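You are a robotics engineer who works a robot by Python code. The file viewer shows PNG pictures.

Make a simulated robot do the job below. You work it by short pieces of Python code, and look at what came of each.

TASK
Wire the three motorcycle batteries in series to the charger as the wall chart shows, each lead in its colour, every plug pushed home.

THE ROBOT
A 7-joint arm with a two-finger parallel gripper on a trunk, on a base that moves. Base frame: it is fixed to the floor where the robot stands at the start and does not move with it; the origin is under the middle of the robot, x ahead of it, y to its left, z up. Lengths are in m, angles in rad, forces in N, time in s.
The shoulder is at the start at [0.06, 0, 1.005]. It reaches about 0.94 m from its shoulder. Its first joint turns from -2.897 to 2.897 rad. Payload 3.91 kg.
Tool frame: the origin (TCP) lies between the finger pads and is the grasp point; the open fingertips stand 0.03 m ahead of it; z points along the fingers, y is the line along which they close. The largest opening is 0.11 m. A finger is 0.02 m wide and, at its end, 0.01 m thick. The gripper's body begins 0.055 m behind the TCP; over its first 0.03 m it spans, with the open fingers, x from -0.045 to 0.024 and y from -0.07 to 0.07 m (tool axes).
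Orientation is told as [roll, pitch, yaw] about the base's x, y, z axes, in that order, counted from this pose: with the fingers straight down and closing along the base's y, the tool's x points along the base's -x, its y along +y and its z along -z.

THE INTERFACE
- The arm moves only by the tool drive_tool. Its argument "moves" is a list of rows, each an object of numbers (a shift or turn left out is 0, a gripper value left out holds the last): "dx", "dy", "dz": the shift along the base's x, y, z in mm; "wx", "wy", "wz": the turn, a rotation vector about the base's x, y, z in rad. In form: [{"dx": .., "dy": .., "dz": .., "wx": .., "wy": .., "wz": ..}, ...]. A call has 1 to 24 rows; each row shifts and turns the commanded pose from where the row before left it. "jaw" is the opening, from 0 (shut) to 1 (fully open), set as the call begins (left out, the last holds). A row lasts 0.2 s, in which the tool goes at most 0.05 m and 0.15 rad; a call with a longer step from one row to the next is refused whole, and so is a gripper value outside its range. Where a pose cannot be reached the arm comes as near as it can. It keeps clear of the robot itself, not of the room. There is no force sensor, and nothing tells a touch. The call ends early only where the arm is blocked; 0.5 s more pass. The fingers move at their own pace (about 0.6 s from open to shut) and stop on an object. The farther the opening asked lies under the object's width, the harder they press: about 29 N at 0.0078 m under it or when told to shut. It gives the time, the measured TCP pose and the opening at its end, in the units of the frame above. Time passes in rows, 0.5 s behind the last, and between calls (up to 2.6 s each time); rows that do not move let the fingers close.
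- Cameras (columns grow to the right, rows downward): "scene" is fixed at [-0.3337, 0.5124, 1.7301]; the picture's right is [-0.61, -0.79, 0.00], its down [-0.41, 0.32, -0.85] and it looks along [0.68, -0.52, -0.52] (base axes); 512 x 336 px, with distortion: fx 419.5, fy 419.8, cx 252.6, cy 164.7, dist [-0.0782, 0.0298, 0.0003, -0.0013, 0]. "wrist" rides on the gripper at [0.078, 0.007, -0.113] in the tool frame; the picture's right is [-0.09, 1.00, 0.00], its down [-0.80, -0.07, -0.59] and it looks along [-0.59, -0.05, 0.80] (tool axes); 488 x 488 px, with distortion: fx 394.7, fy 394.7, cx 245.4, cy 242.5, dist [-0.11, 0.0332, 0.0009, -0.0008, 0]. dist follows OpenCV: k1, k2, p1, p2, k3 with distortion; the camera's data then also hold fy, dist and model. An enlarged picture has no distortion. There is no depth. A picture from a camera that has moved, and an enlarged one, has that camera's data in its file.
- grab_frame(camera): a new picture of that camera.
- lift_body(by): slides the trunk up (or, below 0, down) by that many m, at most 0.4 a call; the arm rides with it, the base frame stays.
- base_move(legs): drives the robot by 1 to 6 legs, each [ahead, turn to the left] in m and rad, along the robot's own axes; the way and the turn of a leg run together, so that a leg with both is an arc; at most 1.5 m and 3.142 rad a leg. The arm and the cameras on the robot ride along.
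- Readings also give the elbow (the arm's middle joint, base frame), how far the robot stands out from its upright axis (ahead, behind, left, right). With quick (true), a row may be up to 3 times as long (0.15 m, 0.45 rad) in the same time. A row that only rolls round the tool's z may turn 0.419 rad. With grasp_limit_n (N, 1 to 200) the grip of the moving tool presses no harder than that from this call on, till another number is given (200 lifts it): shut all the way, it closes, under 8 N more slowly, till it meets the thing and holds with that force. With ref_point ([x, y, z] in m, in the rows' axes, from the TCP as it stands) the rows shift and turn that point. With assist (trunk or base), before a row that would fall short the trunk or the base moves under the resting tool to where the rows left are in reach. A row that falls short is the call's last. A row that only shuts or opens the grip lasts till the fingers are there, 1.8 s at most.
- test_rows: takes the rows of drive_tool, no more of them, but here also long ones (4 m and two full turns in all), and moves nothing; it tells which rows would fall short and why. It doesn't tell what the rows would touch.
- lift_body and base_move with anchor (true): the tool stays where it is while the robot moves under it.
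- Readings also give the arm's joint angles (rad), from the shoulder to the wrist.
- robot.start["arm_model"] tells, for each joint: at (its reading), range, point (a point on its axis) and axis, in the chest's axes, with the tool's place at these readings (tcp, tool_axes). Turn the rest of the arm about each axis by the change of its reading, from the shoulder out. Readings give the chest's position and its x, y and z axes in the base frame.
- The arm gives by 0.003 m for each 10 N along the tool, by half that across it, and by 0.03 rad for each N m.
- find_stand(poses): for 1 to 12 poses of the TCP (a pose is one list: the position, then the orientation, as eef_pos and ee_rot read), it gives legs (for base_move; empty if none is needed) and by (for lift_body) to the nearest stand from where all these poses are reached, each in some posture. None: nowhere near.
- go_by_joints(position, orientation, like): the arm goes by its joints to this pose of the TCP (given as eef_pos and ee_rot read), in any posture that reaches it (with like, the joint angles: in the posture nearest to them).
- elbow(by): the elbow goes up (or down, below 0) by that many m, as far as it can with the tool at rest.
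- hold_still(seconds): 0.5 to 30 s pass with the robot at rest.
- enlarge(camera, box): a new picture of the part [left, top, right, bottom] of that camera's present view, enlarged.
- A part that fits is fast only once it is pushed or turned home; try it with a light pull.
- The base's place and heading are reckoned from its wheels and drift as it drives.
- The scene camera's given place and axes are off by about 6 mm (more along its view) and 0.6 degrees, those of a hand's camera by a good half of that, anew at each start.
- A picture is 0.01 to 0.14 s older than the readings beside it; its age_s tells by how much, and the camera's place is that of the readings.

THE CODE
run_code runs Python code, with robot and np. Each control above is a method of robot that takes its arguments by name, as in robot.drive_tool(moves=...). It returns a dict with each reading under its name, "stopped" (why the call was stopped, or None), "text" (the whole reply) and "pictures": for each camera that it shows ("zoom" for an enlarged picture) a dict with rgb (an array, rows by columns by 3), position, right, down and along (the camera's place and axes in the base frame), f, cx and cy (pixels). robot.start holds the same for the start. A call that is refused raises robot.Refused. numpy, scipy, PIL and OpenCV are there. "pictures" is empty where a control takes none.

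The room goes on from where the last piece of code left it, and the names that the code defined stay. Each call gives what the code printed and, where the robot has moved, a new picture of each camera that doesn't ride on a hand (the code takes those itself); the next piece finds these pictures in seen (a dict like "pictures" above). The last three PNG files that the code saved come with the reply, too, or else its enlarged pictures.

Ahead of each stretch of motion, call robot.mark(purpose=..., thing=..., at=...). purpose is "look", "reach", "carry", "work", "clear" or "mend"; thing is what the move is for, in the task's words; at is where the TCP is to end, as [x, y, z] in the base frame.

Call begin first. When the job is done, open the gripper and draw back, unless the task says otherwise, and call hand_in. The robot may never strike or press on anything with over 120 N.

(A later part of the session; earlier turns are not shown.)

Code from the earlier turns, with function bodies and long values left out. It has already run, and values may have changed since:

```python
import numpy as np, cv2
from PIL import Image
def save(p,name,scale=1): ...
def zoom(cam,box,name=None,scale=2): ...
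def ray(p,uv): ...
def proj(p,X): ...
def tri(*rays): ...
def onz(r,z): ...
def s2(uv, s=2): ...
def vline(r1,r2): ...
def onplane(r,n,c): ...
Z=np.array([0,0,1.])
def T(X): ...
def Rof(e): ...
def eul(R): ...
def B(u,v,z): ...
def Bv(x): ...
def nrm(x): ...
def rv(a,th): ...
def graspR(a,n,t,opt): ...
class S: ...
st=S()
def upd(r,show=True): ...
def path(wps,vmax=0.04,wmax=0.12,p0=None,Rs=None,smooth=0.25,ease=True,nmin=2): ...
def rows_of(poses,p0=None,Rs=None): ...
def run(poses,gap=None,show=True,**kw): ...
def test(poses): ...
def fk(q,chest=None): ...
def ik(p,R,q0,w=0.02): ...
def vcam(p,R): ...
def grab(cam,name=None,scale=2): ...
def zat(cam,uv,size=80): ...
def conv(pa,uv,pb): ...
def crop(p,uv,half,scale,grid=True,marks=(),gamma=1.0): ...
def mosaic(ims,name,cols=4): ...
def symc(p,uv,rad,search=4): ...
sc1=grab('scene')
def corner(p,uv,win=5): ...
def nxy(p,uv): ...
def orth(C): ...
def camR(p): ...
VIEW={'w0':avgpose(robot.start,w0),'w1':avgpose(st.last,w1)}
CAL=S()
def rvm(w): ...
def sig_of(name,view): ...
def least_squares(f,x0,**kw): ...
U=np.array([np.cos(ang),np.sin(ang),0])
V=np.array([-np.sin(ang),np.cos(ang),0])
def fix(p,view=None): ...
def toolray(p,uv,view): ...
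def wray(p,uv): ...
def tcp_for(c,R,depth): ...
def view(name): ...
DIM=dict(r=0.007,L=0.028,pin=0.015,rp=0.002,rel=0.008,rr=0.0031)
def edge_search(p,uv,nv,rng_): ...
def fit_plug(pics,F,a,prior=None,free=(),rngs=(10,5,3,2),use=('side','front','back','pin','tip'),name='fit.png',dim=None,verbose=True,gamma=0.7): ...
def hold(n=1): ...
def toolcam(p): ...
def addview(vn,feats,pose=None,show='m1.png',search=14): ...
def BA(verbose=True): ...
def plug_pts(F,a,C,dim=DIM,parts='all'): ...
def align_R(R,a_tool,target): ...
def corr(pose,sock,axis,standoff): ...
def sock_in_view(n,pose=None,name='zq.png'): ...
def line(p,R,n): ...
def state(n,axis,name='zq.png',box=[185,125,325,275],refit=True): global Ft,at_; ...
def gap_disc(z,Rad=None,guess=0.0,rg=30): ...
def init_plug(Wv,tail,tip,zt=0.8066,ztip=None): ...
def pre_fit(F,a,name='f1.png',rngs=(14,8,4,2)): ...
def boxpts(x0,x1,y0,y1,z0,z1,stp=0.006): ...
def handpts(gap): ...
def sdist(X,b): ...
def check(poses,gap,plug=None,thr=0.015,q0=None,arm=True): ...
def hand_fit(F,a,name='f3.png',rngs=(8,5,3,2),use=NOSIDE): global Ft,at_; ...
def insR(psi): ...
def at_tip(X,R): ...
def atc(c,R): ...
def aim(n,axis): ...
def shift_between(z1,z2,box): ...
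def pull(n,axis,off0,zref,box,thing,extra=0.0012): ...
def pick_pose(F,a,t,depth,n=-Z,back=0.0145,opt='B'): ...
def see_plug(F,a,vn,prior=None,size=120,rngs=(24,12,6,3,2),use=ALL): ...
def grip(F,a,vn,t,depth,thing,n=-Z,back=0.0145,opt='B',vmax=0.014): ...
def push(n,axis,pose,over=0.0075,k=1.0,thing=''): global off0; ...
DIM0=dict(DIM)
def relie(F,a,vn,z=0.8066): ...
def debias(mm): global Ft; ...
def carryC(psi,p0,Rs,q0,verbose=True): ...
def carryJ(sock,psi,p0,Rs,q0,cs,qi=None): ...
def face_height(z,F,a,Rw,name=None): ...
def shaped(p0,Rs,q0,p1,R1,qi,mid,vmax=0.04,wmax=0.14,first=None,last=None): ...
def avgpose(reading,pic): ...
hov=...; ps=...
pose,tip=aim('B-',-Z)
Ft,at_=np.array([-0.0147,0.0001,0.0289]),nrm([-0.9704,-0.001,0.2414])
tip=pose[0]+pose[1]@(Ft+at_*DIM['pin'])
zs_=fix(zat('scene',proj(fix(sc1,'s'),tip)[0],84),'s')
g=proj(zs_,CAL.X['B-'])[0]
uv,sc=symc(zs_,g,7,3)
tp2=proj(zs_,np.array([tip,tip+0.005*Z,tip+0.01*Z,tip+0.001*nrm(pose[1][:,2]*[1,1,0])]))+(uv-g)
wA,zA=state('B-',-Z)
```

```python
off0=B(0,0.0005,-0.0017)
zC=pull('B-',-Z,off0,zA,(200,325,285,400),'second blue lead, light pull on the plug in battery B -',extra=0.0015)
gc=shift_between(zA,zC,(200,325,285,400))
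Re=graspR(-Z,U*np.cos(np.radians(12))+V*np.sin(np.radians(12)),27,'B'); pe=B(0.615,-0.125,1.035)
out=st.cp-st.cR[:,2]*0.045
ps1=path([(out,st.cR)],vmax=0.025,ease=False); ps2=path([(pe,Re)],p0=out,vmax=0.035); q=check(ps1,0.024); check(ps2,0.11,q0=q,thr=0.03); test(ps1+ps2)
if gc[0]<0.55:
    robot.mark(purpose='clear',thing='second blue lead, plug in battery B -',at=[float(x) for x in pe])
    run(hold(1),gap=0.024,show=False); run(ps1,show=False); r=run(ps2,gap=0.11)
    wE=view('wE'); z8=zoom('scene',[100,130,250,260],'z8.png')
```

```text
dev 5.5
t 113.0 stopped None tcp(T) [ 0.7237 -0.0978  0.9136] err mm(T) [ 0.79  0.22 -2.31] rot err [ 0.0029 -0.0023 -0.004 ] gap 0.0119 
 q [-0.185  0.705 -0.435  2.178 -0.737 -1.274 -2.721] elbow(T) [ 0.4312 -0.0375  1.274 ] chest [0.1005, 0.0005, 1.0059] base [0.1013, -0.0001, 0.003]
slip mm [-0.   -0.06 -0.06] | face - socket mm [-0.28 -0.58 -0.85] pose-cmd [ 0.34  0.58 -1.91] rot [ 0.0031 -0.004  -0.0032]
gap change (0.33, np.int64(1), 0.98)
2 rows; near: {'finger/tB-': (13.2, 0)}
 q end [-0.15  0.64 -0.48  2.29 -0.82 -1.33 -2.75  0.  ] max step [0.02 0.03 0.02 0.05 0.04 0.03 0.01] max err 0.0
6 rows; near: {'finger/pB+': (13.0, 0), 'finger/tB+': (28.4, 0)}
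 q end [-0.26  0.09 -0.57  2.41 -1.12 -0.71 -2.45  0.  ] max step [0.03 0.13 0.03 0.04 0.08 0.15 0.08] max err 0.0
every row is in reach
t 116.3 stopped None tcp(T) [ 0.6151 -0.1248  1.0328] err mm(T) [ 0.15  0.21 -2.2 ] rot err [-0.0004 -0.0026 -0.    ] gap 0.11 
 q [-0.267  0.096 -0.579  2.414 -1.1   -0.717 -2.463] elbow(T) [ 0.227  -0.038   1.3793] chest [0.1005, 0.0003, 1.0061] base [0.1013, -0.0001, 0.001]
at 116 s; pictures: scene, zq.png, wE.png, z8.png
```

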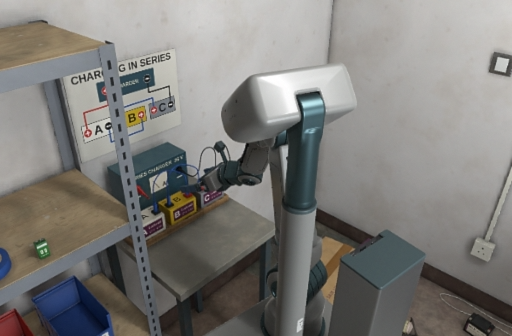

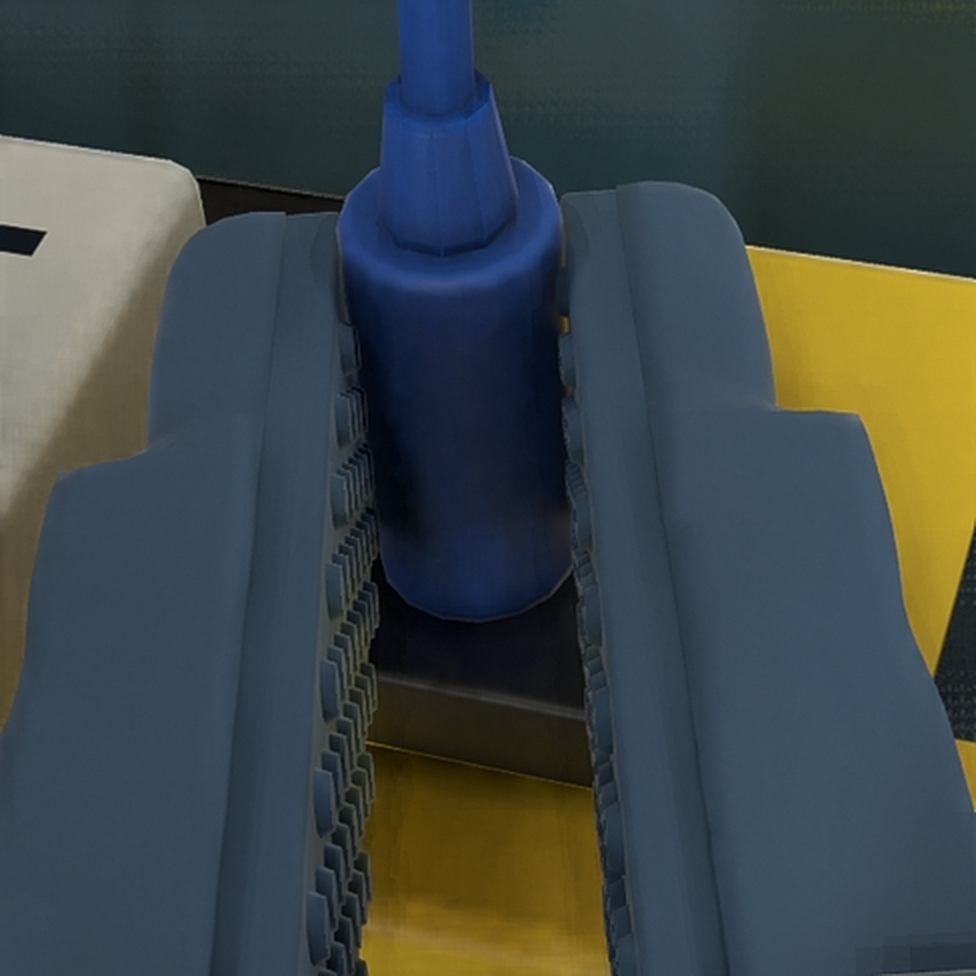

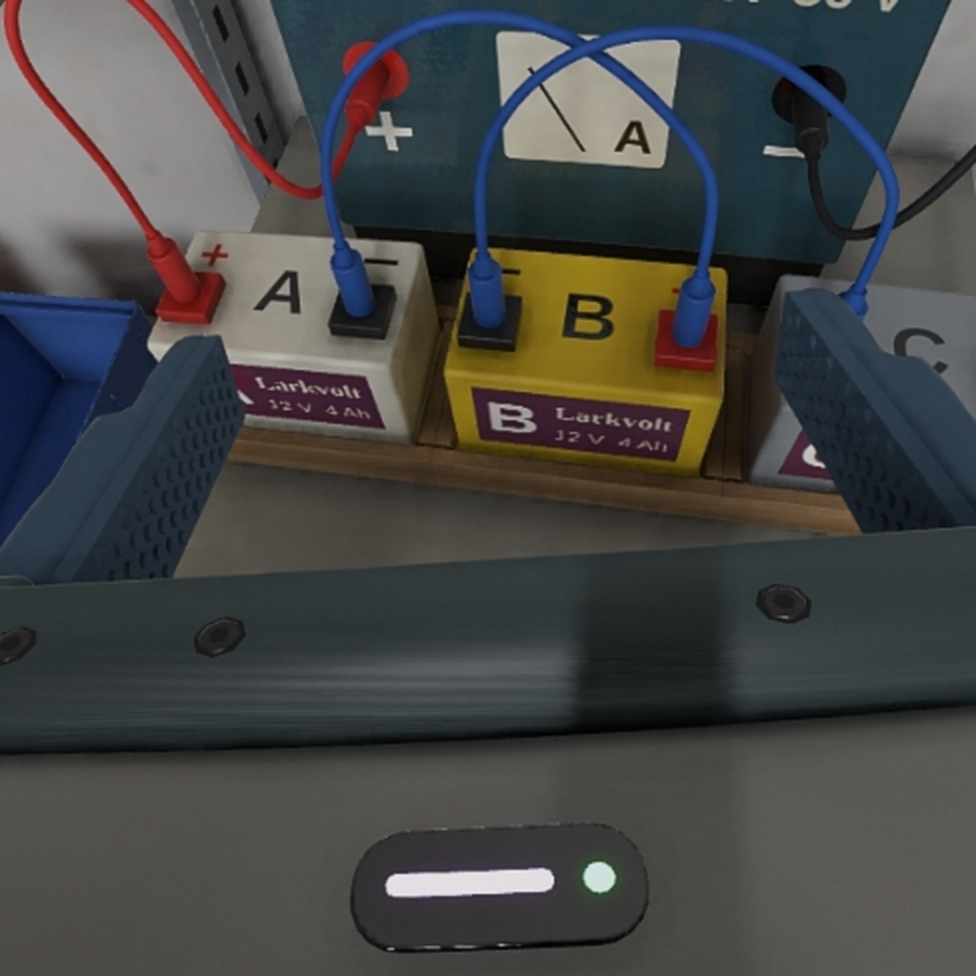

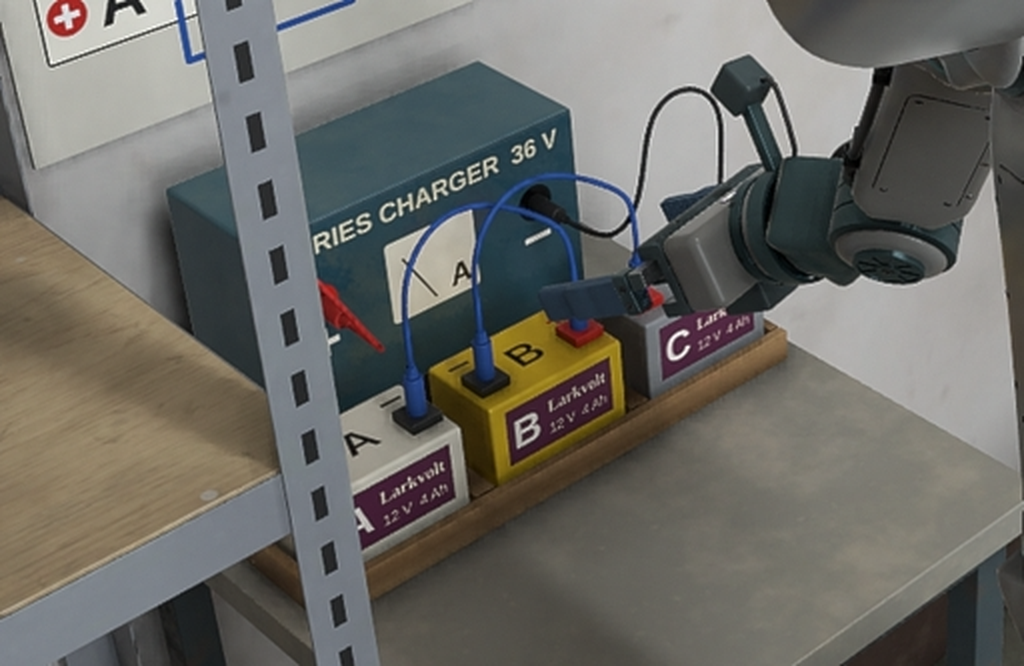

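```python
WE=fix(wE,VIEW['wE']); ims=[]
for n,ax in (('A+',-Z),('A-',-Z),('B-',-Z),('B+',-Z),('ch+',U),('ch-',U),('C+',-Z)):
    F0=CAL.X[n]+ax*0.0007; z=fix(zat('wrist',proj(WE,F0-ax*0.014)[0],80),VIEW['wE'])
    P_,Tn,K=plug_pts(F0,ax,z['position'],DIM0); uv=proj(z,P_[np.isin(K,('front','back','rel'))])
    ims.append(crop(z,proj(z,F0-ax*0.014)[0],180,0.9,False,uv,0.6))
zs2=fix(zoom('scene',[170,135,254,190]),'s'); ims.append(cv2.resize(np.asarray(zs2['rgb']).astype(np.uint8),(324,211)))
mosaic(ims,'m1.png',4)
z8=zoom('scene',[100,140,270,280],'z8.png')
# have the batteries or the charger moved?
for n in ('LAtr','LBtl','LBtr','LCbl'):
    z=fix(zat('scene',proj(fix(sc1,'s'),CAL.X[n])[0],84),'s'); g=proj(z,CAL.X[n])[0]; print(n,np.round((corner(z,g,5)-g)*0.55,1),'mm')
```

```text
LAtr [-0.1 -0.1] mm
LBtl [0.2 0.1] mm
LBtr [0.1 0.2] mm
LCbl [0.1 0.1] mm
at 116 s; pictures: m1.png, z8.png
```

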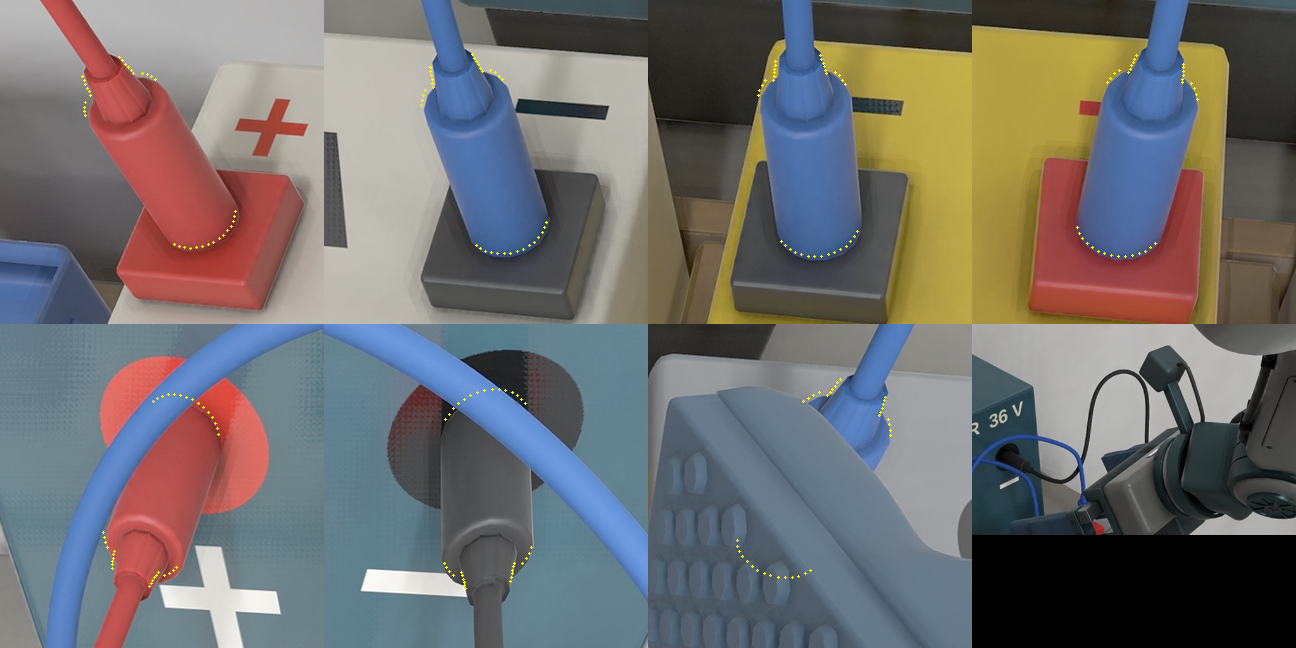

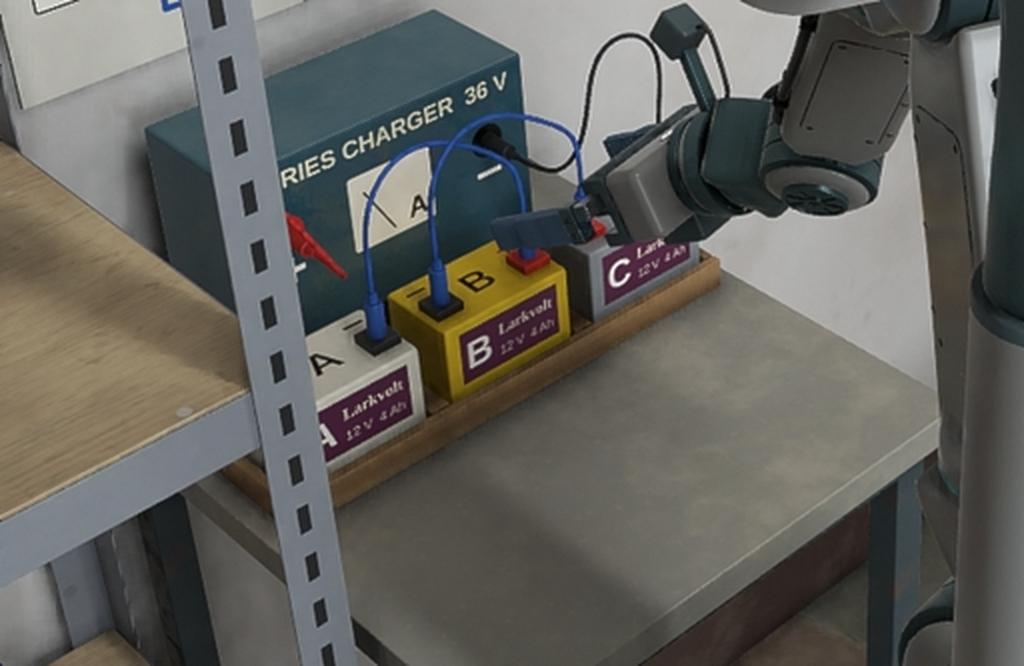

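Request:
hand_in()

```text
Handed in.
```

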